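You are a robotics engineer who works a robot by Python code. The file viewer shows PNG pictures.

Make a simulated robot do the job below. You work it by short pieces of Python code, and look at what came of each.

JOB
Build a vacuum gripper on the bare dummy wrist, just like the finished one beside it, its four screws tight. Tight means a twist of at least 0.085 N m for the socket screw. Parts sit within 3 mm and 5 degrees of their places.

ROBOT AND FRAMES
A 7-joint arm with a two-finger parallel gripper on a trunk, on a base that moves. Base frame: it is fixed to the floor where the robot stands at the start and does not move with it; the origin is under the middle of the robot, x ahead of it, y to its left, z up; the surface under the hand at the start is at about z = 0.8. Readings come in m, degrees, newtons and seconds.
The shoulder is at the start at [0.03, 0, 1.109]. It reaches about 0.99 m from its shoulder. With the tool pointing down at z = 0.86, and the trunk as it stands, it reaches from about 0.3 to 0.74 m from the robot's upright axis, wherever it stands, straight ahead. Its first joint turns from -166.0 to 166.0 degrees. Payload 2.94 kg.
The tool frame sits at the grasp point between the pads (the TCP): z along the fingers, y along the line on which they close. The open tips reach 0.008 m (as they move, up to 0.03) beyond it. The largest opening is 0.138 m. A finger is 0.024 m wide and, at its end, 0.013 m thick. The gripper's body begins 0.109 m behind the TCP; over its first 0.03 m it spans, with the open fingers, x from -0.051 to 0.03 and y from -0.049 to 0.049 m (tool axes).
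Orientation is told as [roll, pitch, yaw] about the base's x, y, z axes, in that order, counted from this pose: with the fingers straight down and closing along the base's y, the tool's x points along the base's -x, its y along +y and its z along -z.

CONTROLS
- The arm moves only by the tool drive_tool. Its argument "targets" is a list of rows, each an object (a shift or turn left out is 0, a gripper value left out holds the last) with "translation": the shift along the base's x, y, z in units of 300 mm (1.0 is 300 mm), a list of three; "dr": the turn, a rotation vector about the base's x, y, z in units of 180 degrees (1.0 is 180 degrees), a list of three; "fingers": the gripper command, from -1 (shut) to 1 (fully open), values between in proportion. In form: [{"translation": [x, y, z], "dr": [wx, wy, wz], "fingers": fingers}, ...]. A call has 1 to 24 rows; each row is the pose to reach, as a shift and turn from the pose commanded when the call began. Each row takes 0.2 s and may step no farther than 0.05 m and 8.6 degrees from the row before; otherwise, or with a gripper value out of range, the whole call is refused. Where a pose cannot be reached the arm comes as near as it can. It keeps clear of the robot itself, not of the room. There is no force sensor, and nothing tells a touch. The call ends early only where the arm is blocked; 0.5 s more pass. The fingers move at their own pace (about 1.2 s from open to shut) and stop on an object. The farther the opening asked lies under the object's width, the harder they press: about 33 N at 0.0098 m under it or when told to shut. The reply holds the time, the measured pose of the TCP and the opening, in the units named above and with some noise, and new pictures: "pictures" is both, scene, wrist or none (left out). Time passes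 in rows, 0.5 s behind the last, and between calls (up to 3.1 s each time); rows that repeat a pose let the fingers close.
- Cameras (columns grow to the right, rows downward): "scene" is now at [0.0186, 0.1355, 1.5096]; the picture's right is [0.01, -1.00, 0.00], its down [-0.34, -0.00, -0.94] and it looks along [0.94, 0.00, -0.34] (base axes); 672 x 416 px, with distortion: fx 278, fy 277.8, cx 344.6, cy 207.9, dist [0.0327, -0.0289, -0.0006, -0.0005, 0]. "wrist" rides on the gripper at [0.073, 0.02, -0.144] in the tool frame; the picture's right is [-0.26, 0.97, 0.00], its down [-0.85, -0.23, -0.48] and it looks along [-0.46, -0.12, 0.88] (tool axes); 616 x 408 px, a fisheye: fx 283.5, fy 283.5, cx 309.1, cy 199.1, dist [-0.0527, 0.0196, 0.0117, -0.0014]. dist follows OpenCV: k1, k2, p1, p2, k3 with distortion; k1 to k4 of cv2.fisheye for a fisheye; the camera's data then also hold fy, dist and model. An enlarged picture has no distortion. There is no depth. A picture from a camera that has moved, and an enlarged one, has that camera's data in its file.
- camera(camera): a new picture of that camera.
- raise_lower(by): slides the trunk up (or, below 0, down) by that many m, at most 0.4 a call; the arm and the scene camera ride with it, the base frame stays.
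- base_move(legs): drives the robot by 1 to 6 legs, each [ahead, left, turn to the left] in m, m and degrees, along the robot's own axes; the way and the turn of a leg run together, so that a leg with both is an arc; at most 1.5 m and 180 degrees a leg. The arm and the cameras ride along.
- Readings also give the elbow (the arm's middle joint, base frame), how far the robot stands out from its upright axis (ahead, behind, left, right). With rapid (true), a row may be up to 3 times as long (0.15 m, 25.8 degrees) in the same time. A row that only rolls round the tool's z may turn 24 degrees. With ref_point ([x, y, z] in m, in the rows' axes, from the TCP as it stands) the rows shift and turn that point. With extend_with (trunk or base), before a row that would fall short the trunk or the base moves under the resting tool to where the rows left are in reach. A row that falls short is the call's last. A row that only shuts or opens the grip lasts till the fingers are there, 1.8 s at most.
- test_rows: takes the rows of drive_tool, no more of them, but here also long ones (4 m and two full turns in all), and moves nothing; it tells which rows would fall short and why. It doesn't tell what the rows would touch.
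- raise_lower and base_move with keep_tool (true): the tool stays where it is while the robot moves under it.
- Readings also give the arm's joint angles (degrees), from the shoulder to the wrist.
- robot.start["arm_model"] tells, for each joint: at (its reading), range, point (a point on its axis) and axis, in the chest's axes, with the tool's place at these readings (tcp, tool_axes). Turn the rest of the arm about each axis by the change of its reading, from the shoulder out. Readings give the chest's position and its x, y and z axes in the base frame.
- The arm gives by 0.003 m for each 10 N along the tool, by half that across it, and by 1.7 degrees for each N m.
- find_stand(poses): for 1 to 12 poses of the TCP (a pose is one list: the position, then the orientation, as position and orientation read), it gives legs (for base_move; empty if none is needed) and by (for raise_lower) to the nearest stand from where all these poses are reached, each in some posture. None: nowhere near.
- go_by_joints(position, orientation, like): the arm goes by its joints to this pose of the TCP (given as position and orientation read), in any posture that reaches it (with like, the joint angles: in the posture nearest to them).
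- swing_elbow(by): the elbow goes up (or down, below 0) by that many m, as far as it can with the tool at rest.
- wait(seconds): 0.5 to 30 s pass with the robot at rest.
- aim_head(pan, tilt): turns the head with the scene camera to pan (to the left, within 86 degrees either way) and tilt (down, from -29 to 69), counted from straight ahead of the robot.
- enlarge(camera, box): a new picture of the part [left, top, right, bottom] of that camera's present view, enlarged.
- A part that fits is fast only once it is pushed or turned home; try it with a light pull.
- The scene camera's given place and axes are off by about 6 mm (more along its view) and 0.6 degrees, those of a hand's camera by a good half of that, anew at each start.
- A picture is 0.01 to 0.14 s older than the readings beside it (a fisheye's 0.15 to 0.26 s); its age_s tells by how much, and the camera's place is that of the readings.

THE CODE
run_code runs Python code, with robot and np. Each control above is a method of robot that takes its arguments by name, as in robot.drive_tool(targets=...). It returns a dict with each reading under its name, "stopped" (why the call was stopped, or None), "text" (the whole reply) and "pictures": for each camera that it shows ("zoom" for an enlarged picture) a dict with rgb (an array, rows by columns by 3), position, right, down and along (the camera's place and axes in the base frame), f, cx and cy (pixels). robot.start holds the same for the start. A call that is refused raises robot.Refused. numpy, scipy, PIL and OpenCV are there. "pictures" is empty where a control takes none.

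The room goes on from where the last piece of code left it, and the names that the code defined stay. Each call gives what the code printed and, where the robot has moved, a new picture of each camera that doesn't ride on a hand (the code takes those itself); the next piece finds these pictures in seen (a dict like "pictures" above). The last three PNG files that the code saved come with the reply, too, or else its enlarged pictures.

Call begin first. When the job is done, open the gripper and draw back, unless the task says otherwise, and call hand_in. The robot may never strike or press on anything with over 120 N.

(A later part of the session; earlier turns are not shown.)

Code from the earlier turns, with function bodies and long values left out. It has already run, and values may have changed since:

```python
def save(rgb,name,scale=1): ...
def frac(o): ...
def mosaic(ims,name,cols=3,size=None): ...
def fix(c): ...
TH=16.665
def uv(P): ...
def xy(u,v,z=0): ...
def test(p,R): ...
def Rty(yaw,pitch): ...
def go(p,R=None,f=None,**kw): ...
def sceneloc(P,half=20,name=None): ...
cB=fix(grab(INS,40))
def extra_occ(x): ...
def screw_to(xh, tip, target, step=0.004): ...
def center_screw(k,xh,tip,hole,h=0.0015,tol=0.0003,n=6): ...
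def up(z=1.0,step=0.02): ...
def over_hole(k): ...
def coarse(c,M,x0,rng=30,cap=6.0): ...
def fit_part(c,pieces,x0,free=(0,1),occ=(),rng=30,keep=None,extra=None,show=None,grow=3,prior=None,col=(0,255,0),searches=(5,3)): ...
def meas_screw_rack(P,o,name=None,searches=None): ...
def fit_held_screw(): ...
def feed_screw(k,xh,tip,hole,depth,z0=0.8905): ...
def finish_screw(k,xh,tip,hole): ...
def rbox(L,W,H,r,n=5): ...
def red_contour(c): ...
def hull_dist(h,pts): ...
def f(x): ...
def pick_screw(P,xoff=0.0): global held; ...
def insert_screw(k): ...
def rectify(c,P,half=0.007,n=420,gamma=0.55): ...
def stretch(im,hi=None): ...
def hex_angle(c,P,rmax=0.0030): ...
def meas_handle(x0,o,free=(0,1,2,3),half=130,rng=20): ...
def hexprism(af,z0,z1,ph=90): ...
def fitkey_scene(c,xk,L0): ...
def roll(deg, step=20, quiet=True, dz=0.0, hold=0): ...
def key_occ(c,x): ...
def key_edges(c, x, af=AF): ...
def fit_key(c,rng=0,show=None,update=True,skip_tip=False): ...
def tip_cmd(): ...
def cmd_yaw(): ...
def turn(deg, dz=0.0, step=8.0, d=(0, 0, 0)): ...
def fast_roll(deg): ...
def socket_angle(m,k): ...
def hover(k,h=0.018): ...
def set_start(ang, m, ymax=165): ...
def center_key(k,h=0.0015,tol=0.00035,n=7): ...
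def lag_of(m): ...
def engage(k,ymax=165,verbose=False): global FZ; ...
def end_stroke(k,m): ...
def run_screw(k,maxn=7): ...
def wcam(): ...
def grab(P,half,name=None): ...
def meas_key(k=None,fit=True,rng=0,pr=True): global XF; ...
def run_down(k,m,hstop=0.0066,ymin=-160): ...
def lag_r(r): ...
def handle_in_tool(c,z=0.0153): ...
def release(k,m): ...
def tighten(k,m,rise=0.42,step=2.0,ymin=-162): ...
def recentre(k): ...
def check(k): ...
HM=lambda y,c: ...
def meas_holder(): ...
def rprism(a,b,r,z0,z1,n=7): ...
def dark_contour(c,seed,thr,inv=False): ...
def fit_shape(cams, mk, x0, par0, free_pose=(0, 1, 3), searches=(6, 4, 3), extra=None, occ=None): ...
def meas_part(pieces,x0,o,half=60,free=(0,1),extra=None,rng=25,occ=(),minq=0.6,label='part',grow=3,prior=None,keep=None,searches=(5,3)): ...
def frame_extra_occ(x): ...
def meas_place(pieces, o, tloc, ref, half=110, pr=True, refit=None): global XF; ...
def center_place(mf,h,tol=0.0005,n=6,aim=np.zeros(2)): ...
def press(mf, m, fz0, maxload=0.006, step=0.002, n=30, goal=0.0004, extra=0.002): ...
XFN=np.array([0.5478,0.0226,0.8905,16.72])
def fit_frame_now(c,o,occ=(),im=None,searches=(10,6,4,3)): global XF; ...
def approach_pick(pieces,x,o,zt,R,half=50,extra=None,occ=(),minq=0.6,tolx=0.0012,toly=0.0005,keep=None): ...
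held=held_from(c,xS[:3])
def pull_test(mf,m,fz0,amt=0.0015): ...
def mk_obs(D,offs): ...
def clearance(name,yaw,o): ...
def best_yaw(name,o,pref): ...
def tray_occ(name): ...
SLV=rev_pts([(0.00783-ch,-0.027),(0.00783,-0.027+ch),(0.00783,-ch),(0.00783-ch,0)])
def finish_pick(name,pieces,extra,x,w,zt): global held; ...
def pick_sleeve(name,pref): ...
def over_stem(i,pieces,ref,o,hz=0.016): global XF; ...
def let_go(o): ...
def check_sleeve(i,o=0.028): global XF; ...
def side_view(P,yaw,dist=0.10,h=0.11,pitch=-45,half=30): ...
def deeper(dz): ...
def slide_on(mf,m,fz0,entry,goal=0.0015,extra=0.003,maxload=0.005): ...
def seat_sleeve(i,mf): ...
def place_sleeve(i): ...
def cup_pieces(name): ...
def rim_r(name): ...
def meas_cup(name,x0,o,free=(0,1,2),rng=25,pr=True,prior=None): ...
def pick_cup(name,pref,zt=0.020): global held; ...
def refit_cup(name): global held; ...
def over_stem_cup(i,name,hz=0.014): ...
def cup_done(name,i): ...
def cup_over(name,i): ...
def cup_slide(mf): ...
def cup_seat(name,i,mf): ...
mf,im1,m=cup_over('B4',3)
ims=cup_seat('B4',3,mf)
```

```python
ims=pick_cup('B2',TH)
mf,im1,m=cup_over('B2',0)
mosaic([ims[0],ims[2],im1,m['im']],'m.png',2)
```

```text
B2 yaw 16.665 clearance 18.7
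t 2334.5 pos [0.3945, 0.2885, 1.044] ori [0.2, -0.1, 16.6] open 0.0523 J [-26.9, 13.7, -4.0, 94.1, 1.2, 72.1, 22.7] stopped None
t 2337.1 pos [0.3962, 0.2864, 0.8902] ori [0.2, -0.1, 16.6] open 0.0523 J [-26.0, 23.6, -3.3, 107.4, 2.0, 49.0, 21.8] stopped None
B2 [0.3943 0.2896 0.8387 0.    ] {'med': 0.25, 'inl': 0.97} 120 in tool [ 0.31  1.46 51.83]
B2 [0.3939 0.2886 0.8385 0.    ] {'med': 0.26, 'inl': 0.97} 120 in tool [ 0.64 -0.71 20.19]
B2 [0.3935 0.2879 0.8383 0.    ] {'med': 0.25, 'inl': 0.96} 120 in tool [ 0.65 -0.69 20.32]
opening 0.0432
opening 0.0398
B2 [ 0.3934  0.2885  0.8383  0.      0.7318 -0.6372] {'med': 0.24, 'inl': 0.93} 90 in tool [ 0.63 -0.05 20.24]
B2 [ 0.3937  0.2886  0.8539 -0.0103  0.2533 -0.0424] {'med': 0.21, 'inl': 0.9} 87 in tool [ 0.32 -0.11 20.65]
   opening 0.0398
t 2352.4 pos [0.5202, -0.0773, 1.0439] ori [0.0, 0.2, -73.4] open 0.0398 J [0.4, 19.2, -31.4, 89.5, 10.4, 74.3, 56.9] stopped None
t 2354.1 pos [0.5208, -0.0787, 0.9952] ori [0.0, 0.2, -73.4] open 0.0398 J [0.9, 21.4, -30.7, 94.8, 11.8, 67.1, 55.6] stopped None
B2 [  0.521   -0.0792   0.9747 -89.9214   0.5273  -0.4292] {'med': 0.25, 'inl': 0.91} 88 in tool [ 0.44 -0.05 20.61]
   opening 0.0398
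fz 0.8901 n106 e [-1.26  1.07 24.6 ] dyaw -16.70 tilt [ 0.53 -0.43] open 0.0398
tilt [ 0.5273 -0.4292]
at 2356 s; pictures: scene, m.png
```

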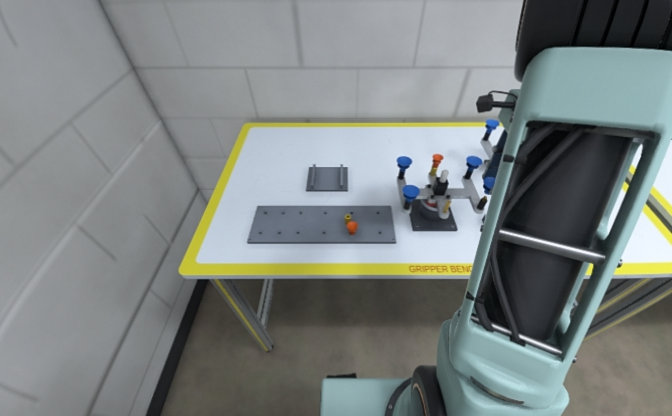

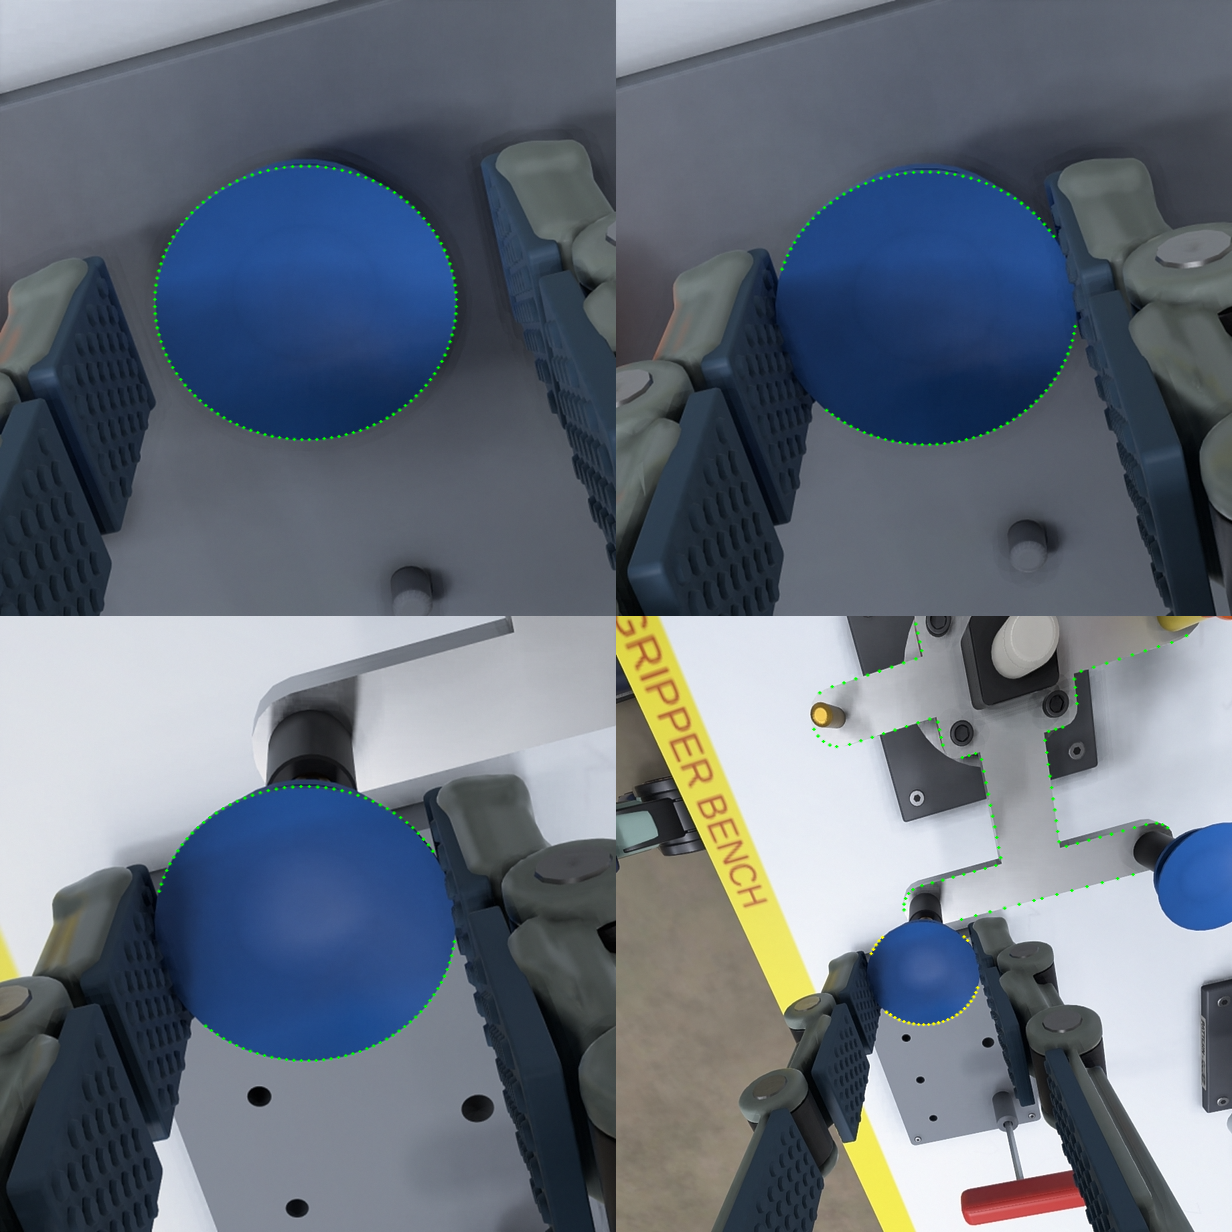

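```python
ims=cup_seat('B2',0,mf)
mosaic(list(ims),'m.png',2)
```

```text
fz 0.8901 n104 e [-1.26  1.07 24.6 ] dyaw -16.69 tilt [ 0.53 -0.43] open 0.0398
fz 0.8910 n103 e [ 0.25  0.1  12.03] dyaw -16.73 tilt [ 0.54 -0.48] open 0.0398
fz 0.8904 n103 e [ 0.29  0.15 10.68] dyaw -16.72 tilt [ 0.51 -0.61] open 0.0398
fz 0.8906 n102 e [0.36 0.   8.43] dyaw -16.72 tilt [ 0.5  -0.47] open 0.0398
fz 0.8911 n99 e [ 0.18 -0.1   5.91] dyaw -16.72 tilt [ 0.49 -0.5 ] open 0.0398
fz 0.8902 n100 e [ 0.19 -0.29  2.9 ] dyaw -16.74 tilt [ 0.45 -0.53] open 0.0398
fz 0.8901 n100 e [ 0.18 -0.37  1.5 ] dyaw -16.73 tilt [ 0.46 -0.44] open 0.0398
fz 0.8898 n99 e [ 0.13 -0.33  0.36] dyaw -16.73 tilt [ 0.54 -0.51] open 0.0398
fz 0.8892 n99 e [ 0.1  -0.33 -0.54] dyaw -16.75 tilt [ 0.4  -0.54] open 0.0398
fz 0.8877 n98 e [-0.01 -0.3  -0.52] dyaw -16.72 tilt [ 0.28 -0.62] open 0.0398
slide end: e [-0.01 -0.3  -0.52] load mm 2.9
fz 0.8862 n98 e [-0.01 -0.31 -0.55] dyaw -16.73 tilt [ 0.29 -0.61] open 0.0398
fz 0.8847 n98 e [ 0.02 -0.3  -0.53] dyaw -16.73 tilt [ 0.34 -0.61] open 0.0398
press end: e [ 0.02 -0.3  -0.53] load mm 5.9
B2 [  0.5216  -0.08     0.9443 -90.035    0.1544  -0.4864] {'med': 0.23, 'inl': 0.91} 87 in tool [ 0.51 -0.04 20.45]
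   opening 0.0398
fz 0.8847 n98 e [-0.09 -0.16 -0.38] dyaw -16.72 tilt [ 0.16 -0.48] open 0.0398
fz 0.8902 n98 e [-0.12 -0.05 -0.07] dyaw -16.73 tilt [ 0.14 -0.45] open 0.0398
fz 0.8923 n99 e [-0.11 -0.03 -0.13] dyaw -16.74 tilt [ 0.16 -0.44] open 0.0398
PULL: rose 0.25 mm, pull 1.8 mm
B2 [  0.5217  -0.08     0.9499 -90.0802   0.2481  -0.4732] {'med': 0.23, 'inl': 0.91} 87 in tool [ 0.51 -0.01 20.43]
   opening 0.0398
fast True
opening 0.0512
at 2376 s; pictures: scene, m.png
```

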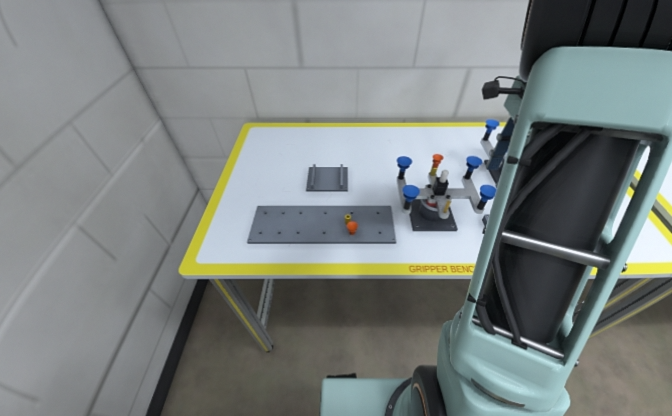

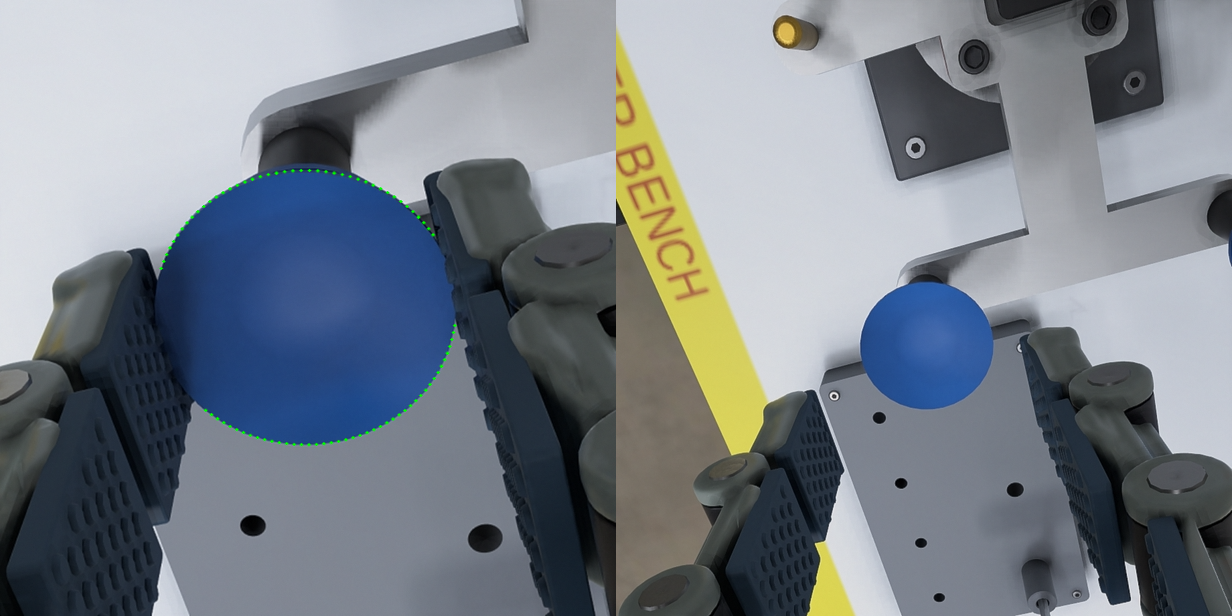

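```python
ims=pick_sleeve('Y2',TH+20)
print(held)
mosaic(list(ims),'m.png',2)
```

```text
Y2 yaw 36.665 clearance 11.2
t 2380.7 pos [0.4458, 0.2378, 1.0354] ori [0.0, 0.1, 36.2] open 0.0273 J [-17.4, 15.9, -3.1, 92.6, 0.9, 71.6, -5.5] stopped None
t 2383.2 pos [0.4459, 0.2374, 0.886] ori [0.0, 0.1, 36.2] open 0.0273 J [-18.4, 25.6, -4.4, 104.8, 2.5, 49.8, -6.7] stopped None
part [0.4445 0.2374 0.8357 0.    ] {'med': 0.7, 'inl': 0.72, 'n': 131} in tool [ 0.73  0.52 50.06]
part [0.4442 0.2385 0.8357 0.    ] {'med': 0.96, 'inl': 0.56, 'n': 153} in tool [-0.43  1.09 16.  ]
part [0.4439 0.2388 0.8357 0.    ] {'med': 0.85, 'inl': 0.8, 'n': 153} in tool [-0.17  0.69 16.  ]
part [0.4437 0.2393 0.8357 0.    ] {'med': 0.84, 'inl': 0.77, 'n': 153} in tool [-0.22  0.7  16.  ]
part [0.4449 0.2389 0.8357 0.    ] {'med': 0.72, 'inl': 0.76, 'n': 153} in tool [-0.79 -0.68 16.  ]
opening 0.0206
opening 0.0147
part [0.4444 0.2394 0.8357 0.    ] {'med': 0.35, 'inl': 1.0, 'n': 68} in tool [-0.72 -0.06 16.  ]
part [0.4444 0.2394 0.8557 0.    ] {'med': 0.45, 'inl': 0.96, 'n': 68} in tool [-0.72 -0.05 16.  ]
{'p': array([-0.0007, -0.    ,  0.016 ]), 'R': array([[-0.801 , -0.5987,  0.0025],
       [-0.5987,  0.801 , -0.0012],
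       [-0.0013, -0.0025, -1.    ]])}
at 2396 s; pictures: scene, m.png
```

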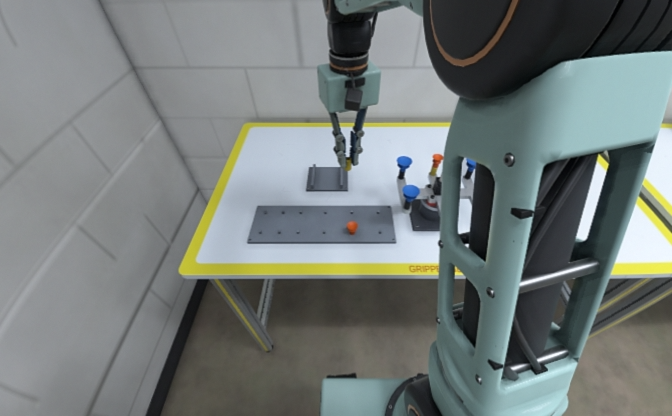

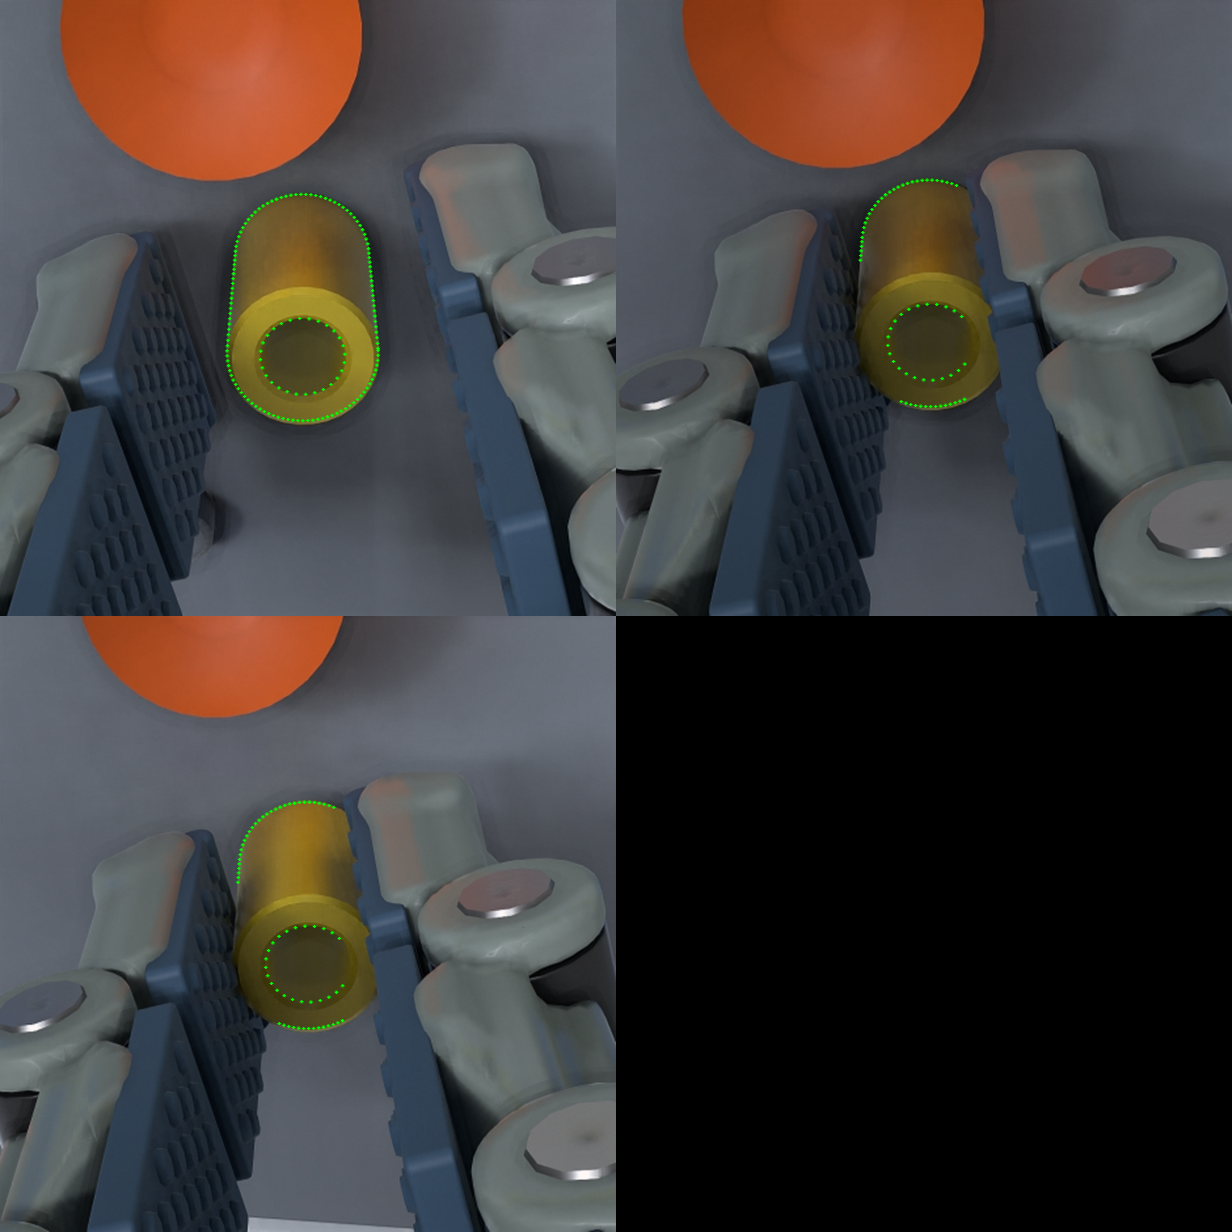

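```python
deeper(0.0011)
mf=over_stem(4,[SLV],[0,0,-0.028],0.016,0.016)
m=mf(); save(m['im'],'m.png')
```

```text
t 2399.0 pos [0.4802, 0.0014, 1.0458] ori [-0.2, 0.3, 106.2] open 0.0147 J [8.3, 9.8, -7.6, 99.1, 1.1, 70.9, -105.7] stopped None
t 2400.6 pos [0.4806, 0.0002, 0.9901] ori [-0.1, 0.3, 106.7] open 0.0147 J [8.8, 12.7, -7.4, 104.9, 1.6, 62.4, -106.7] stopped None
fz 0.8905 n89 e [-1.06 -0.87 54.11] dyaw -36.69 tilt [-0.09  0.18] open 0.0147
at 2401 s; pictures: scene, m.png
```

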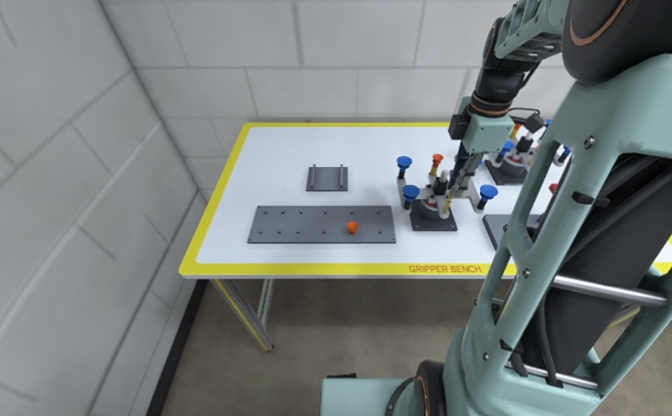

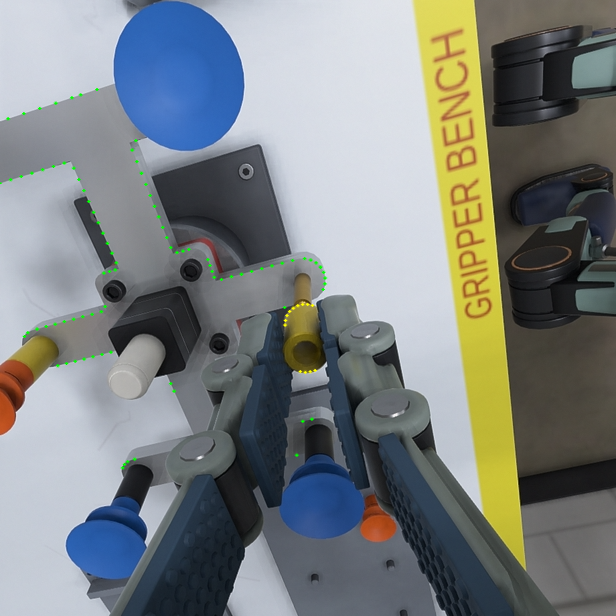

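```python
im=seat_sleeve(4,mf)
c=fix(grab(XFN[:3]+[0,0,0.03],135))
mosaic([im,c['rgb']],'m.png',2)
```

```text
fz 0.8905 n88 e [-1.05 -0.85 54.04] dyaw -36.71 tilt [-0.08  0.18] open 0.0147
fz 0.8914 n82 e [-0.42  0.59 40.1 ] dyaw -36.74 tilt [-0.13  0.11] open 0.0147
fz 0.8912 n83 e [-0.01 -0.48 41.27] dyaw -36.74 tilt [-0.09  0.08] open 0.0147
fz 0.8908 n81 e [ 0.73  0.26 39.67] dyaw -36.75 tilt [-0.15  0.1 ] open 0.0147
fz 0.8904 n82 e [ 0.18  0.06 38.06] dyaw -36.71 tilt [-0.09  0.04] open 0.0147
fz 0.8893 n82 e [ 0.14  0.15 37.08] dyaw -36.72 tilt [-0.1   0.12] open 0.0147
caught on the tip, backing off
fz 0.8897 n83 e [ 0.39 -0.89 39.59] dyaw -36.73 tilt [-0.13  0.06] open 0.0147
fz 0.8898 n81 e [ 0.23 -0.49 38.03] dyaw -36.73 tilt [-0.1   0.08] open 0.0147
fz 0.8907 n81 e [ 0.32  0.14 35.15] dyaw -36.73 tilt [-0.1   0.28] open 0.0147
fz 0.8898 n80 e [-0.57  0.1  34.03] dyaw -36.75 tilt [-0.25  0.12] open 0.0147
fz 0.8902 n78 e [ 0.25  0.04 26.65] dyaw -36.73 tilt [-0.06  0.1 ] open 0.0147
fz 0.8898 n72 e [ 0.03  0.25 19.97] dyaw -36.70 tilt [-0.11  0.16] open 0.0147
fz 0.8903 n67 e [ 0.02  0.17 12.55] dyaw -36.69 tilt [-0.05  0.1 ] open 0.0147
fz 0.8906 n61 e [-0.34  0.1   5.24] dyaw -36.70 tilt [-0.17  0.28] open 0.0147
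fz 0.8907 n60 e [-0.34  0.08  1.88] dyaw -36.68 tilt [-0.1   0.13] open 0.0147
fz 0.8907 n61 e [-0.36  0.04  0.41] dyaw -36.70 tilt [-0.16  0.13] open 0.0147
fz 0.8896 n61 e [-0.25  0.03 -0.06] dyaw -36.70 tilt [-0.18  0.11] open 0.0147
fz 0.8880 n60 e [-0.05  0.01  0.06] dyaw -36.64 tilt [0.06 0.16] open 0.0147
slide end: e [-0.05  0.01  0.06] load mm 3.0
opening 0.0285
sleeve offset in tool axes if top at 28 mm [-0.15  0.33 -0.  ] {'med': 0.61, 'inl': 0.61, 'n': 129}
at 2427 s; pictures: scene, m.png
```

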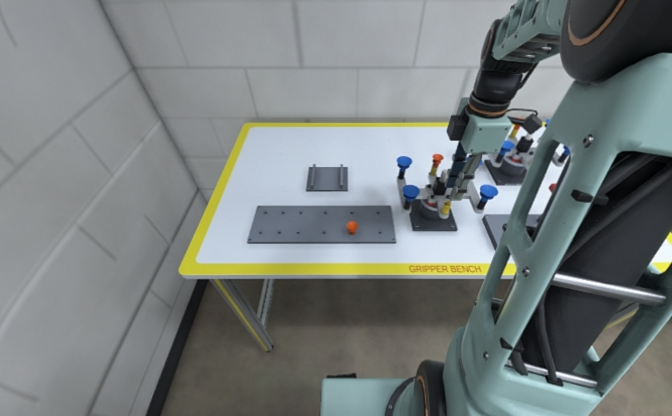

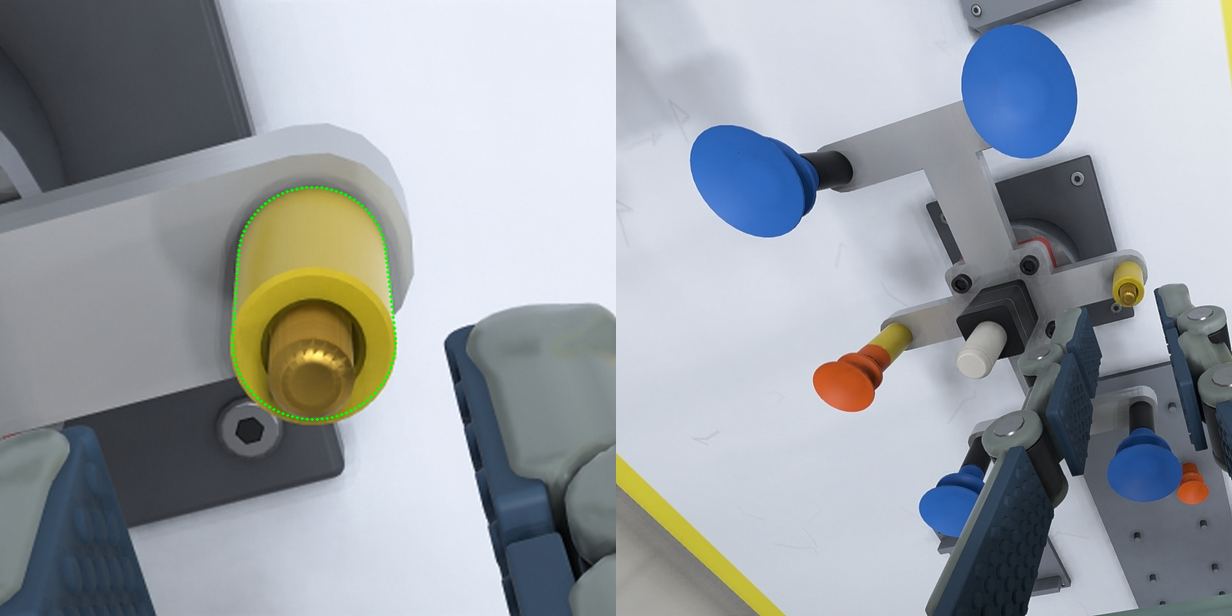

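```python
ims=pick_cup('O1',TH)
mf,im1,m=cup_over('O1',4)
mosaic([ims[0],ims[2],im1,m['im']],'m.png',2)
```

```text
O1 yaw 16.665 clearance 1000.0
t 2431.7 pos [0.4152, 0.2183, 1.0431] ori [0.2, 0.0, 16.5] open 0.0392 J [-15.8, 9.9, -1.4, 99.1, 0.4, 70.8, 14.5] stopped None
t 2434.2 pos [0.416, 0.2173, 0.8911] ori [0.1, 0.1, 16.6] open 0.0392 J [-18.0, 20.3, -4.1, 112.2, 2.0, 47.6, 13.0] stopped None
O1 [0.4166 0.2176 0.8382 0.    ] {'med': 0.18, 'inl': 0.97} 120 in tool [-0.43  0.39 52.38]
O1 [0.4168 0.2169 0.8391 0.    ] {'med': 0.14, 'inl': 0.98} 120 in tool [-0.03 -0.72 19.12]
O1 [0.4166 0.2175 0.8397 0.    ] {'med': 0.18, 'inl': 0.97} 120 in tool [-0.01  0.4  19.09]
opening 0.0313
opening 0.0277
O1 [ 0.4165  0.2173  0.8399  0.     -0.9744 -1.1782] {'med': 0.26, 'inl': 0.88} 75 in tool [ 0.14  0.21 18.94]
O1 [ 0.4167  0.2172  0.8554 -0.0827  0.3928 -2.0161] {'med': 0.24, 'inl': 0.89} 74 in tool [ 0.    0.07 19.43]
   opening 0.0277
t 2448.8 pos [0.4816, -0.0001, 1.0438] ori [0.0, 0.3, 106.6] open 0.0277 J [8.0, 10.3, -8.1, 98.8, 1.2, 71.0, -106.2] stopped None
t 2450.5 pos [0.4798, 0.0011, 0.9934] ori [0.0, 0.3, 106.6] open 0.0277 J [8.2, 12.4, -7.8, 104.6, 1.5, 63.1, -106.3] stopped None
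O1 [ 0.4808  0.002   0.9751 89.9759  0.6433 -1.3117] {'med': 0.21, 'inl': 0.96} 74 in tool [ 0.25  0.08 18.9 ]
   opening 0.0277
fz 0.8914 n94 e [-2.17 -0.22 23.8 ] dyaw -16.74 tilt [ 0.64 -1.31] open 0.0277
tilt [ 0.6433 -1.3117]
at 2452 s; pictures: scene, m.png
```

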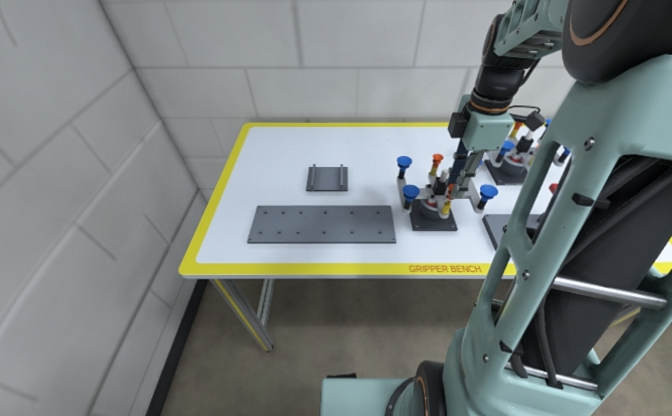

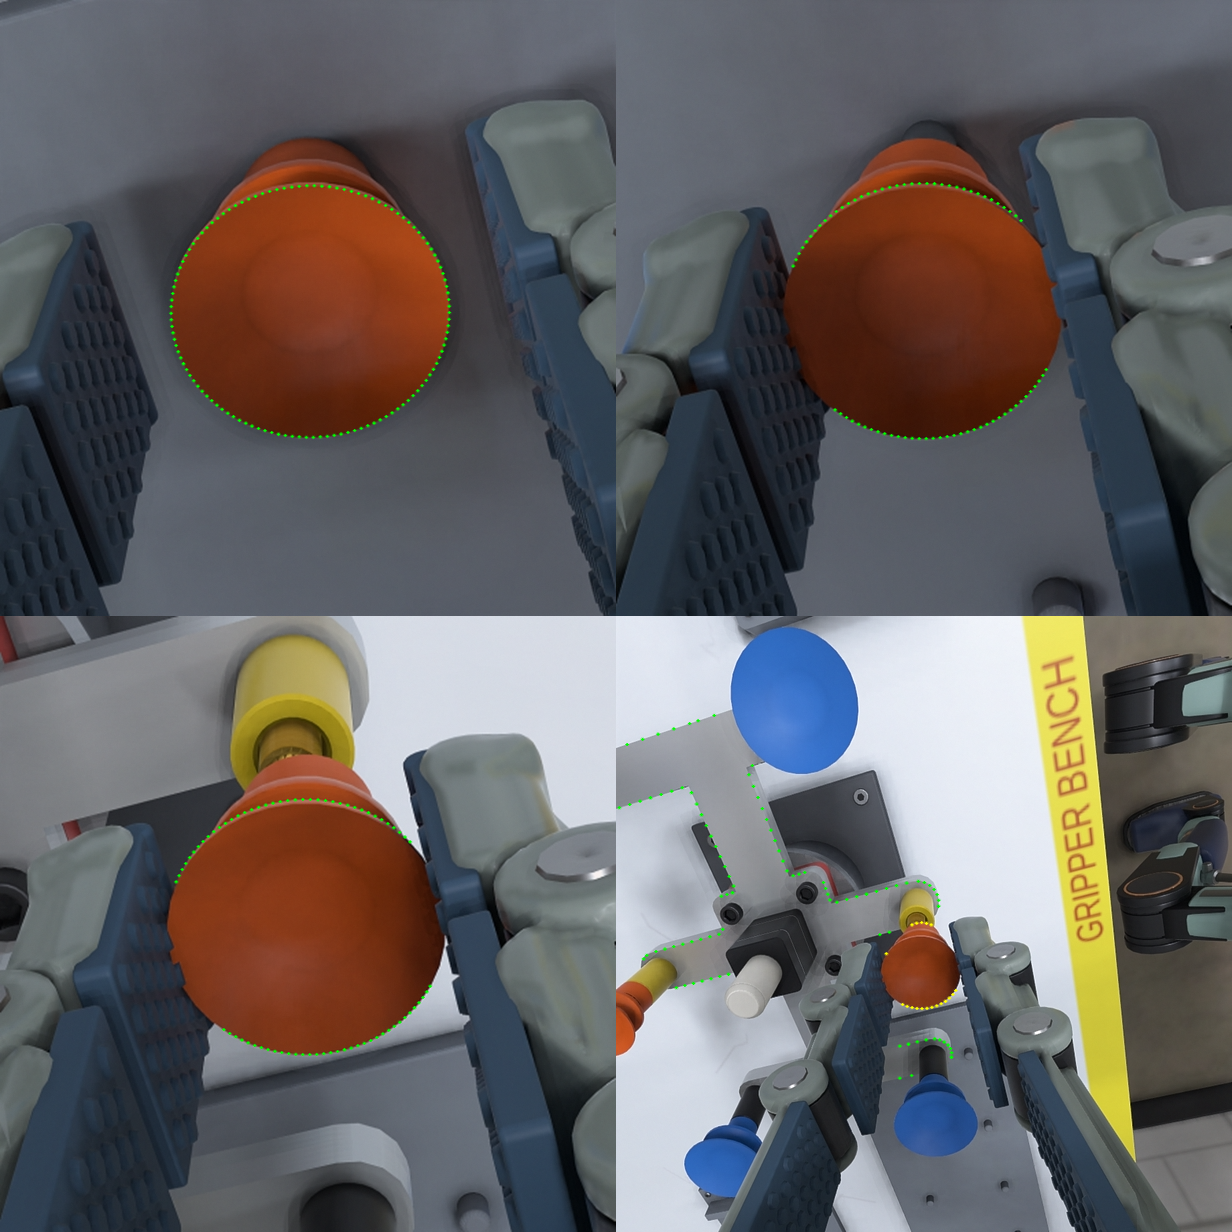

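```python
deeper(0.0011)
m,fz0=cup_slide(mf)
assert m['e'][2]<0.0025
m=press(mf,m,fz0,maxload=0.0048,goal=-0.01)
im1=refit_cup('O1'); m=mf()
fast=pull_test(mf,m,fz0,amt=0.002)
im2=refit_cup('O1'); print('fast',fast)
if fast: mosaic([im2,cup_done('O1',4)],'m.png',2)
else: save(im2,'m.png')
```

```text
fz 0.8914 n93 e [-2.19  0.29 22.7 ] dyaw -16.74 tilt [ 0.64 -1.32] open 0.0277
fz 0.8908 n91 e [ 0.52  0.68 13.55] dyaw -16.75 tilt [ 0.61 -1.26] open 0.0277
fz 0.8908 n90 e [ 0.56  0.67 13.53] dyaw -16.75 tilt [ 0.61 -1.25] open 0.0277
fz 0.8908 n91 e [-0.17 -0.72 13.55] dyaw -16.74 tilt [ 0.62 -1.28] open 0.0277
fz 0.8908 n90 e [-0.13 -0.61 13.57] dyaw -16.74 tilt [ 0.62 -1.28] open 0.0277
fz 0.8907 n91 e [ 1.03 -0.39 13.63] dyaw -16.71 tilt [ 0.76 -1.37] open 0.0277
fz 0.8908 n90 e [-0.46  0.39 13.54] dyaw -16.74 tilt [ 0.63 -1.3 ] open 0.0277
fz 0.8910 n90 e [ 0.68  0.65 11.36] dyaw -16.74 tilt [ 0.62 -1.35] open 0.0277
fz 0.8908 n90 e [-0.4   0.37 11.59] dyaw -16.73 tilt [ 0.7  -1.25] open 0.0277
fz 0.8911 n89 e [ 0.01 -0.59  9.28] dyaw -16.74 tilt [ 0.65 -1.29] open 0.0277
fz 0.8898 n88 e [ 0.12 -0.38  8.57] dyaw -16.71 tilt [ 0.67 -1.44] open 0.0277
fz 0.8890 n87 e [-0.11  0.38  7.32] dyaw -16.71 tilt [ 0.71 -1.39] open 0.0277
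fz 0.8908 n87 e [0.11 0.51 4.09] dyaw -16.71 tilt [ 0.81 -1.31] open 0.0277
fz 0.8907 n86 e [-0.11  0.35  2.04] dyaw -16.76 tilt [ 0.64 -1.28] open 0.0277
fz 0.8908 n85 e [-0.12  0.36  0.49] dyaw -16.75 tilt [ 0.63 -1.32] open 0.0277
fz 0.8901 n86 e [-0.16  0.49 -0.32] dyaw -16.71 tilt [ 0.36 -1.38] open 0.0277
fz 0.8886 n86 e [-0.17  0.56 -0.35] dyaw -16.74 tilt [ 0.34 -1.35] open 0.0277
slide end: e [-0.17  0.56 -0.35] load mm 2.3
fz 0.8871 n86 e [-0.18  0.55 -0.32] dyaw -16.74 tilt [ 0.35 -1.42] open 0.0277
fz 0.8857 n86 e [-0.18  0.57 -0.38] dyaw -16.75 tilt [ 0.35 -1.42] open 0.0277
press end: e [-0.18  0.57 -0.38] load mm 5.2
O1 [ 0.482   0.0011  0.9466 89.9962  0.1408  0.4631] {'med': 0.17, 'inl': 0.95} 74 in tool [ 0.13  0.03 18.63]
   opening 0.0277
fz 0.8857 n87 e [-0.06 -0.88  0.98] dyaw -16.76 tilt [0.14 0.46] open 0.0277
fz 0.8909 n86 e [-0.08 -0.88  1.01] dyaw -16.76 tilt [0.11 0.44] open 0.0277
fz 0.8928 n86 e [-0.06 -0.86  1.04] dyaw -16.76 tilt [0.23 0.45] open 0.0277
PULL: rose 0.06 mm, pull 1.9 mm
O1 [ 0.482   0.0013  0.9512 90.0223  0.1819  0.3478] {'med': 0.18, 'inl': 0.95} 75 in tool [-0.   -0.04 19.04]
   opening 0.0277
fast True
opening 0.039
at 2479 s; pictures: scene, m.png
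```

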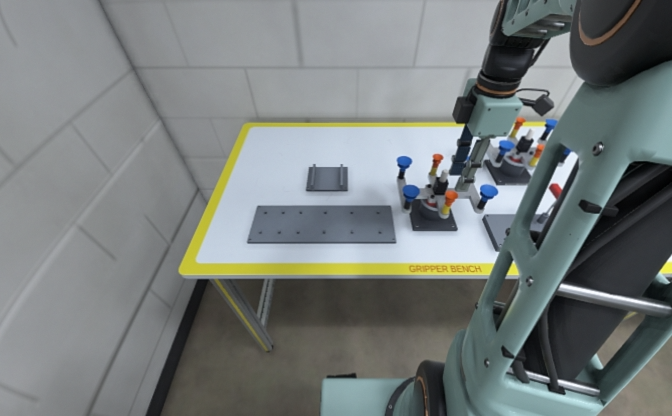

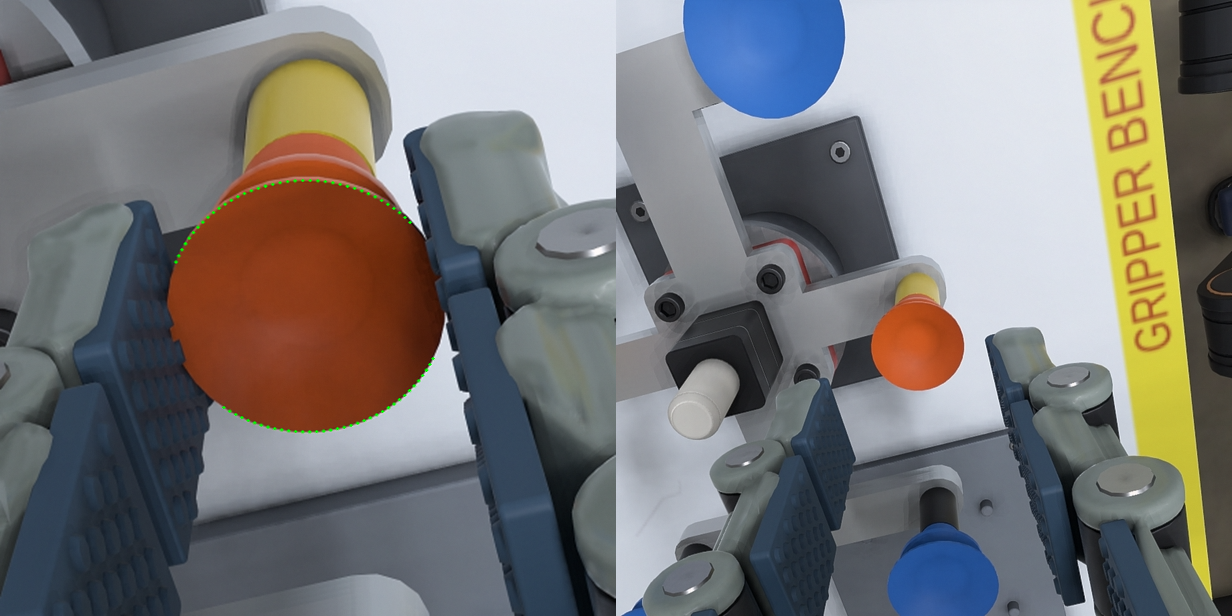

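```python
up(1.10)
go([0.42,0.30,1.10],Rty(TH,0),f=frac(0.10),step=0.035)
s=robot.camera(camera='scene')['pictures']['scene']
c1=robot.enlarge(camera='scene',box=[380,135,510,240])['pictures']['zoom']
c2=robot.enlarge(camera='scene',box=[470,105,580,195])['pictures']['zoom']
c3=robot.enlarge(camera='scene',box=[470,170,600,270])['pictures']['zoom']
mosaic([c1['rgb'],c2['rgb'],c3['rgb'],s['rgb']],'m.png',2)
```

```text
t 2484.1 pos [0.4211, 0.2999, 1.1035] ori [0.2, 0.4, 16.4] open 0.1003 J [-22.0, 17.2, 0.4, 79.6, 0.2, 83.5, 22.7] stopped None
at 2484 s; pictures: scene, m.png
```

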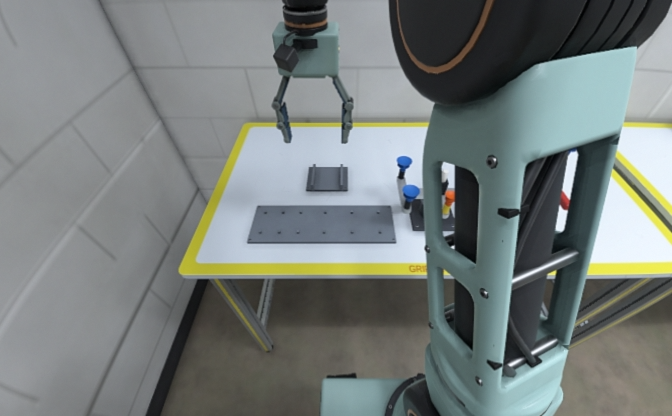

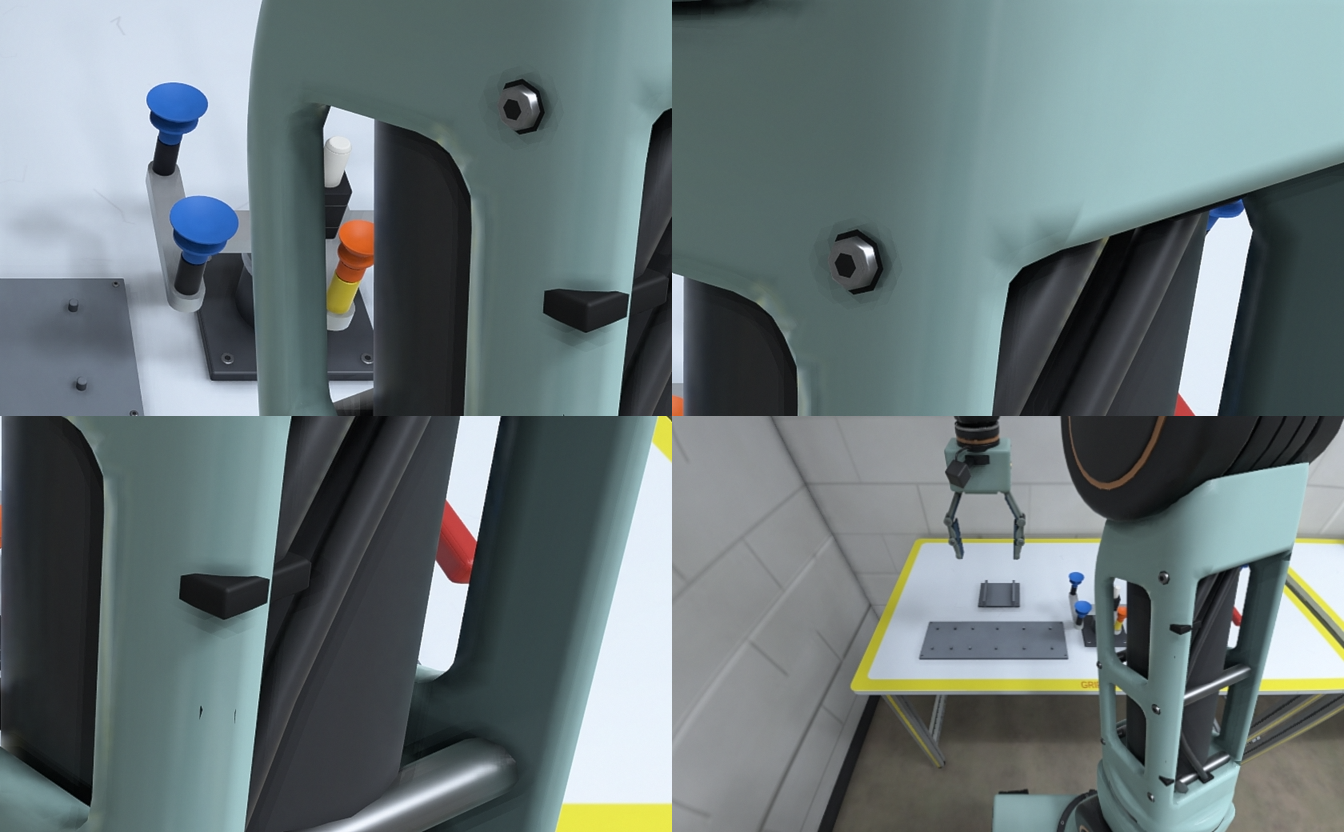

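```python
PAT=np.array([0.805,-0.203,0.89])
go(xy(0.535,-0.1355,1.10),Rty(TH,0),f=frac(0.13),step=0.035)
cA=fix(grab(XFN[:3]+[0,0,0.03],150))
p2=xy(0.62,-0.33,1.12)
print(test(p2,Rty(TH,0)))
go(p2,Rty(TH,0),step=0.035)
cB=fix(grab(PAT+[0,0,0.03],100))
s=robot.camera(camera='scene')['pictures']['scene']
mosaic([cA['rgb'],cB['rgb']],'m.png',2)
```

```text
t 2486.8 pos [0.5502, 0.0228, 1.1036] ori [0.0, 0.0, 16.5] open 0.1304 J [3.5, 20.9, -13.4, 74.8, 4.7, 84.8, -16.2] stopped None
would fall short: row 1 (row 1: the arm is stretched; short by 0.045 m and 0.0 degrees; the last pose is in reach with the trunk moved by 0.1 m; with extend_with the robot looks for a place from which the rows are in reach)
Traceback (most recent call last):
  File "code146", line 6, in <module>
    go(p2,Rty(TH,0),step=0.035)
    ~~^^^^^^^^^^^^^^^^^^^^^^^^^
  File "code37", line 9, in go
    if 'every row' not in t: raise RuntimeError('not reachable: '+t)
                             ^^^^^^^^^^^^^^^^^^^^^^^^^^^^^^^^^^^^^^^
RuntimeError: not reachable: would fall short: row 1 (row 1: the arm is stretched; short by 0.045 m and 0.0 degrees; the last pose is in reach with the trunk moved by 0.1 m; with extend_with the robot looks for a place from which the rows are in reach)
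at 2487 s; pictures: scene, 6164_zoom.png
```

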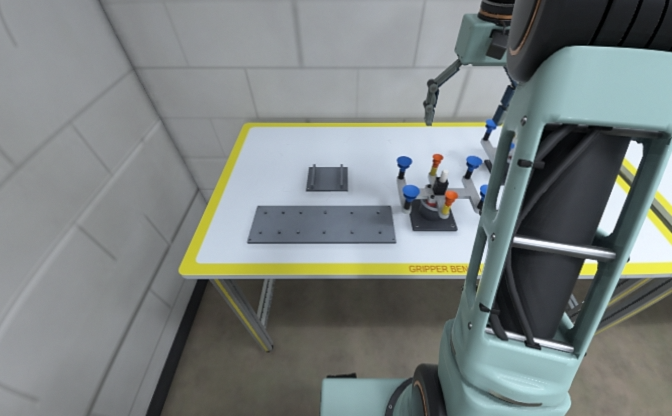

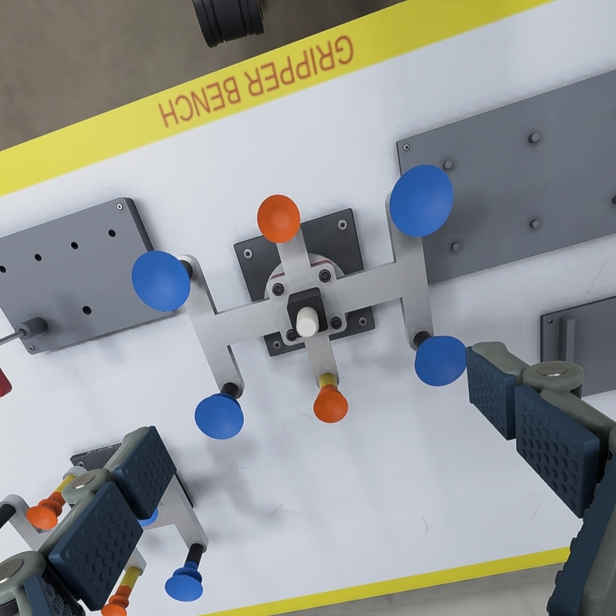

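```python
print(uv(PAT))
p2=xy(0.57,-0.33,1.09); R2=Rty(TH-25,-15)
print(test(p2,R2))
go(p2,R2,step=0.035)
cB=fix(grab(PAT+[0,0,0.03],95))
s=robot.camera(camera='scene')['pictures']['scene']
cS=sceneloc(XFN[:3]+[0,0,0.01],42)
mosaic([cA['rgb'],cB['rgb']],'m.png',2); save(cS['rgb'],'s.png')
```

```text
[ 0.713  -0.4253  0.89  ]
every row is in reach
t 2489.4 pos [0.6421, -0.1524, 1.0953] ori [0.0, -14.9, -8.5] open 0.1304 J [18.4, 28.3, -19.8, 67.6, 12.4, 71.0, -12.2] stopped None
at 2490 s; pictures: scene, m.png, s.png
```

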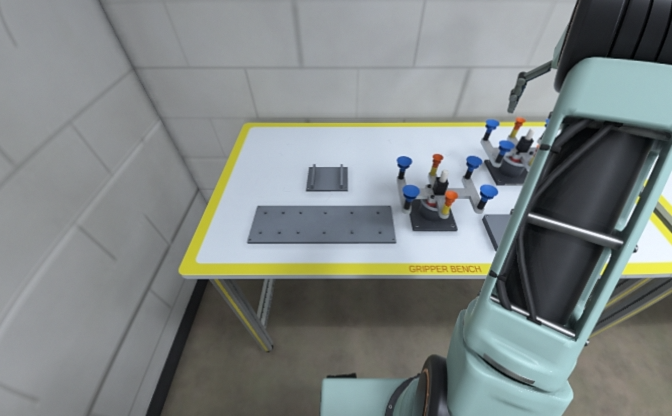

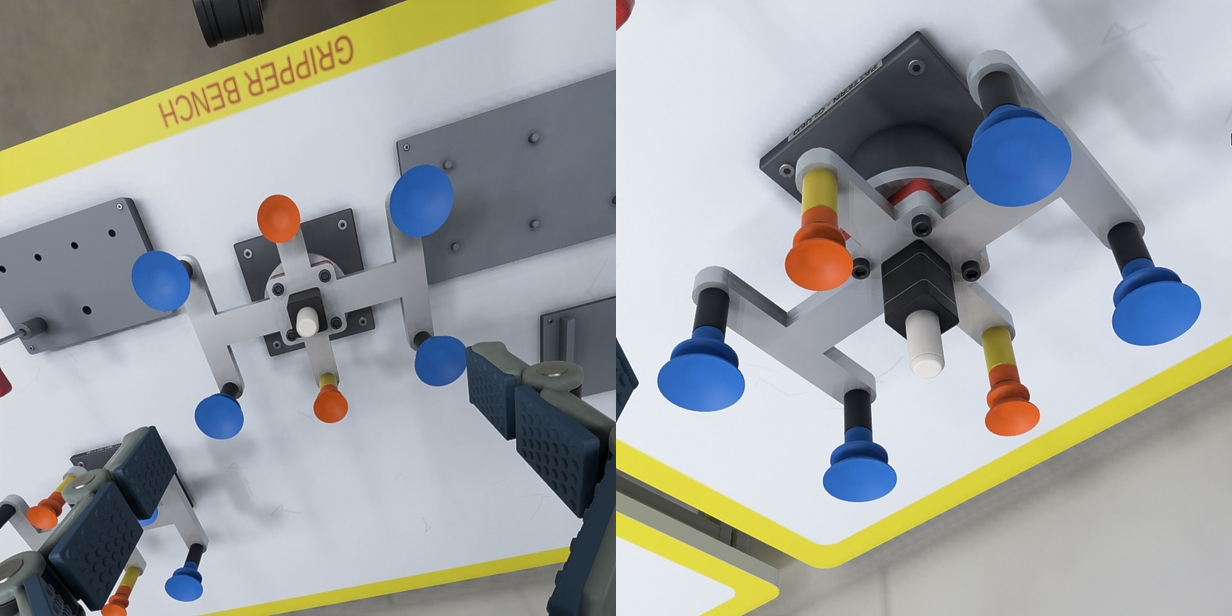

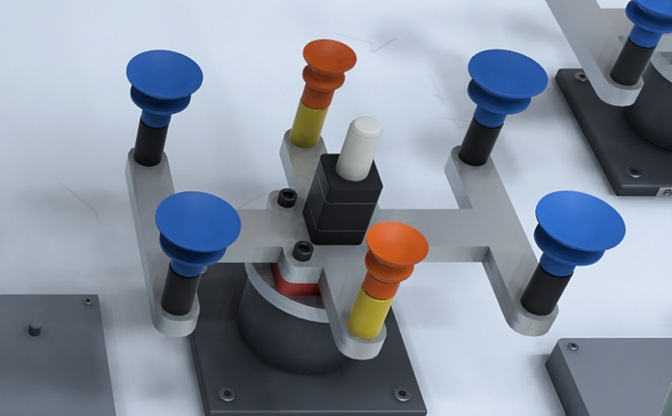

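```python
p3=p2-np.array([PAT[0]-XFN[0],PAT[1]-XFN[1],0])
print(p3,test(p3,R2))
go(p3,R2,step=0.035)
cC=fix(grab(XFN[:3]+[0,0,0.03],95))
a=cC['rgb'][::-1,::-1]; b=cB['rgb'][::-1,::-1]
mosaic([np.ascontiguousarray(a),np.ascontiguousarray(b)],'m.png',2)
```

```text
[0.3835 0.0729 1.09  ] every row is in reach
t 2493.4 pos [0.3835, 0.0732, 1.0946] ori [0.1, -14.9, -8.4] open 0.1304 J [-25.1, -15.9, -18.2, 118.4, -14.2, 64.6, 36.9] stopped None
at 2494 s; pictures: scene, m.png
```

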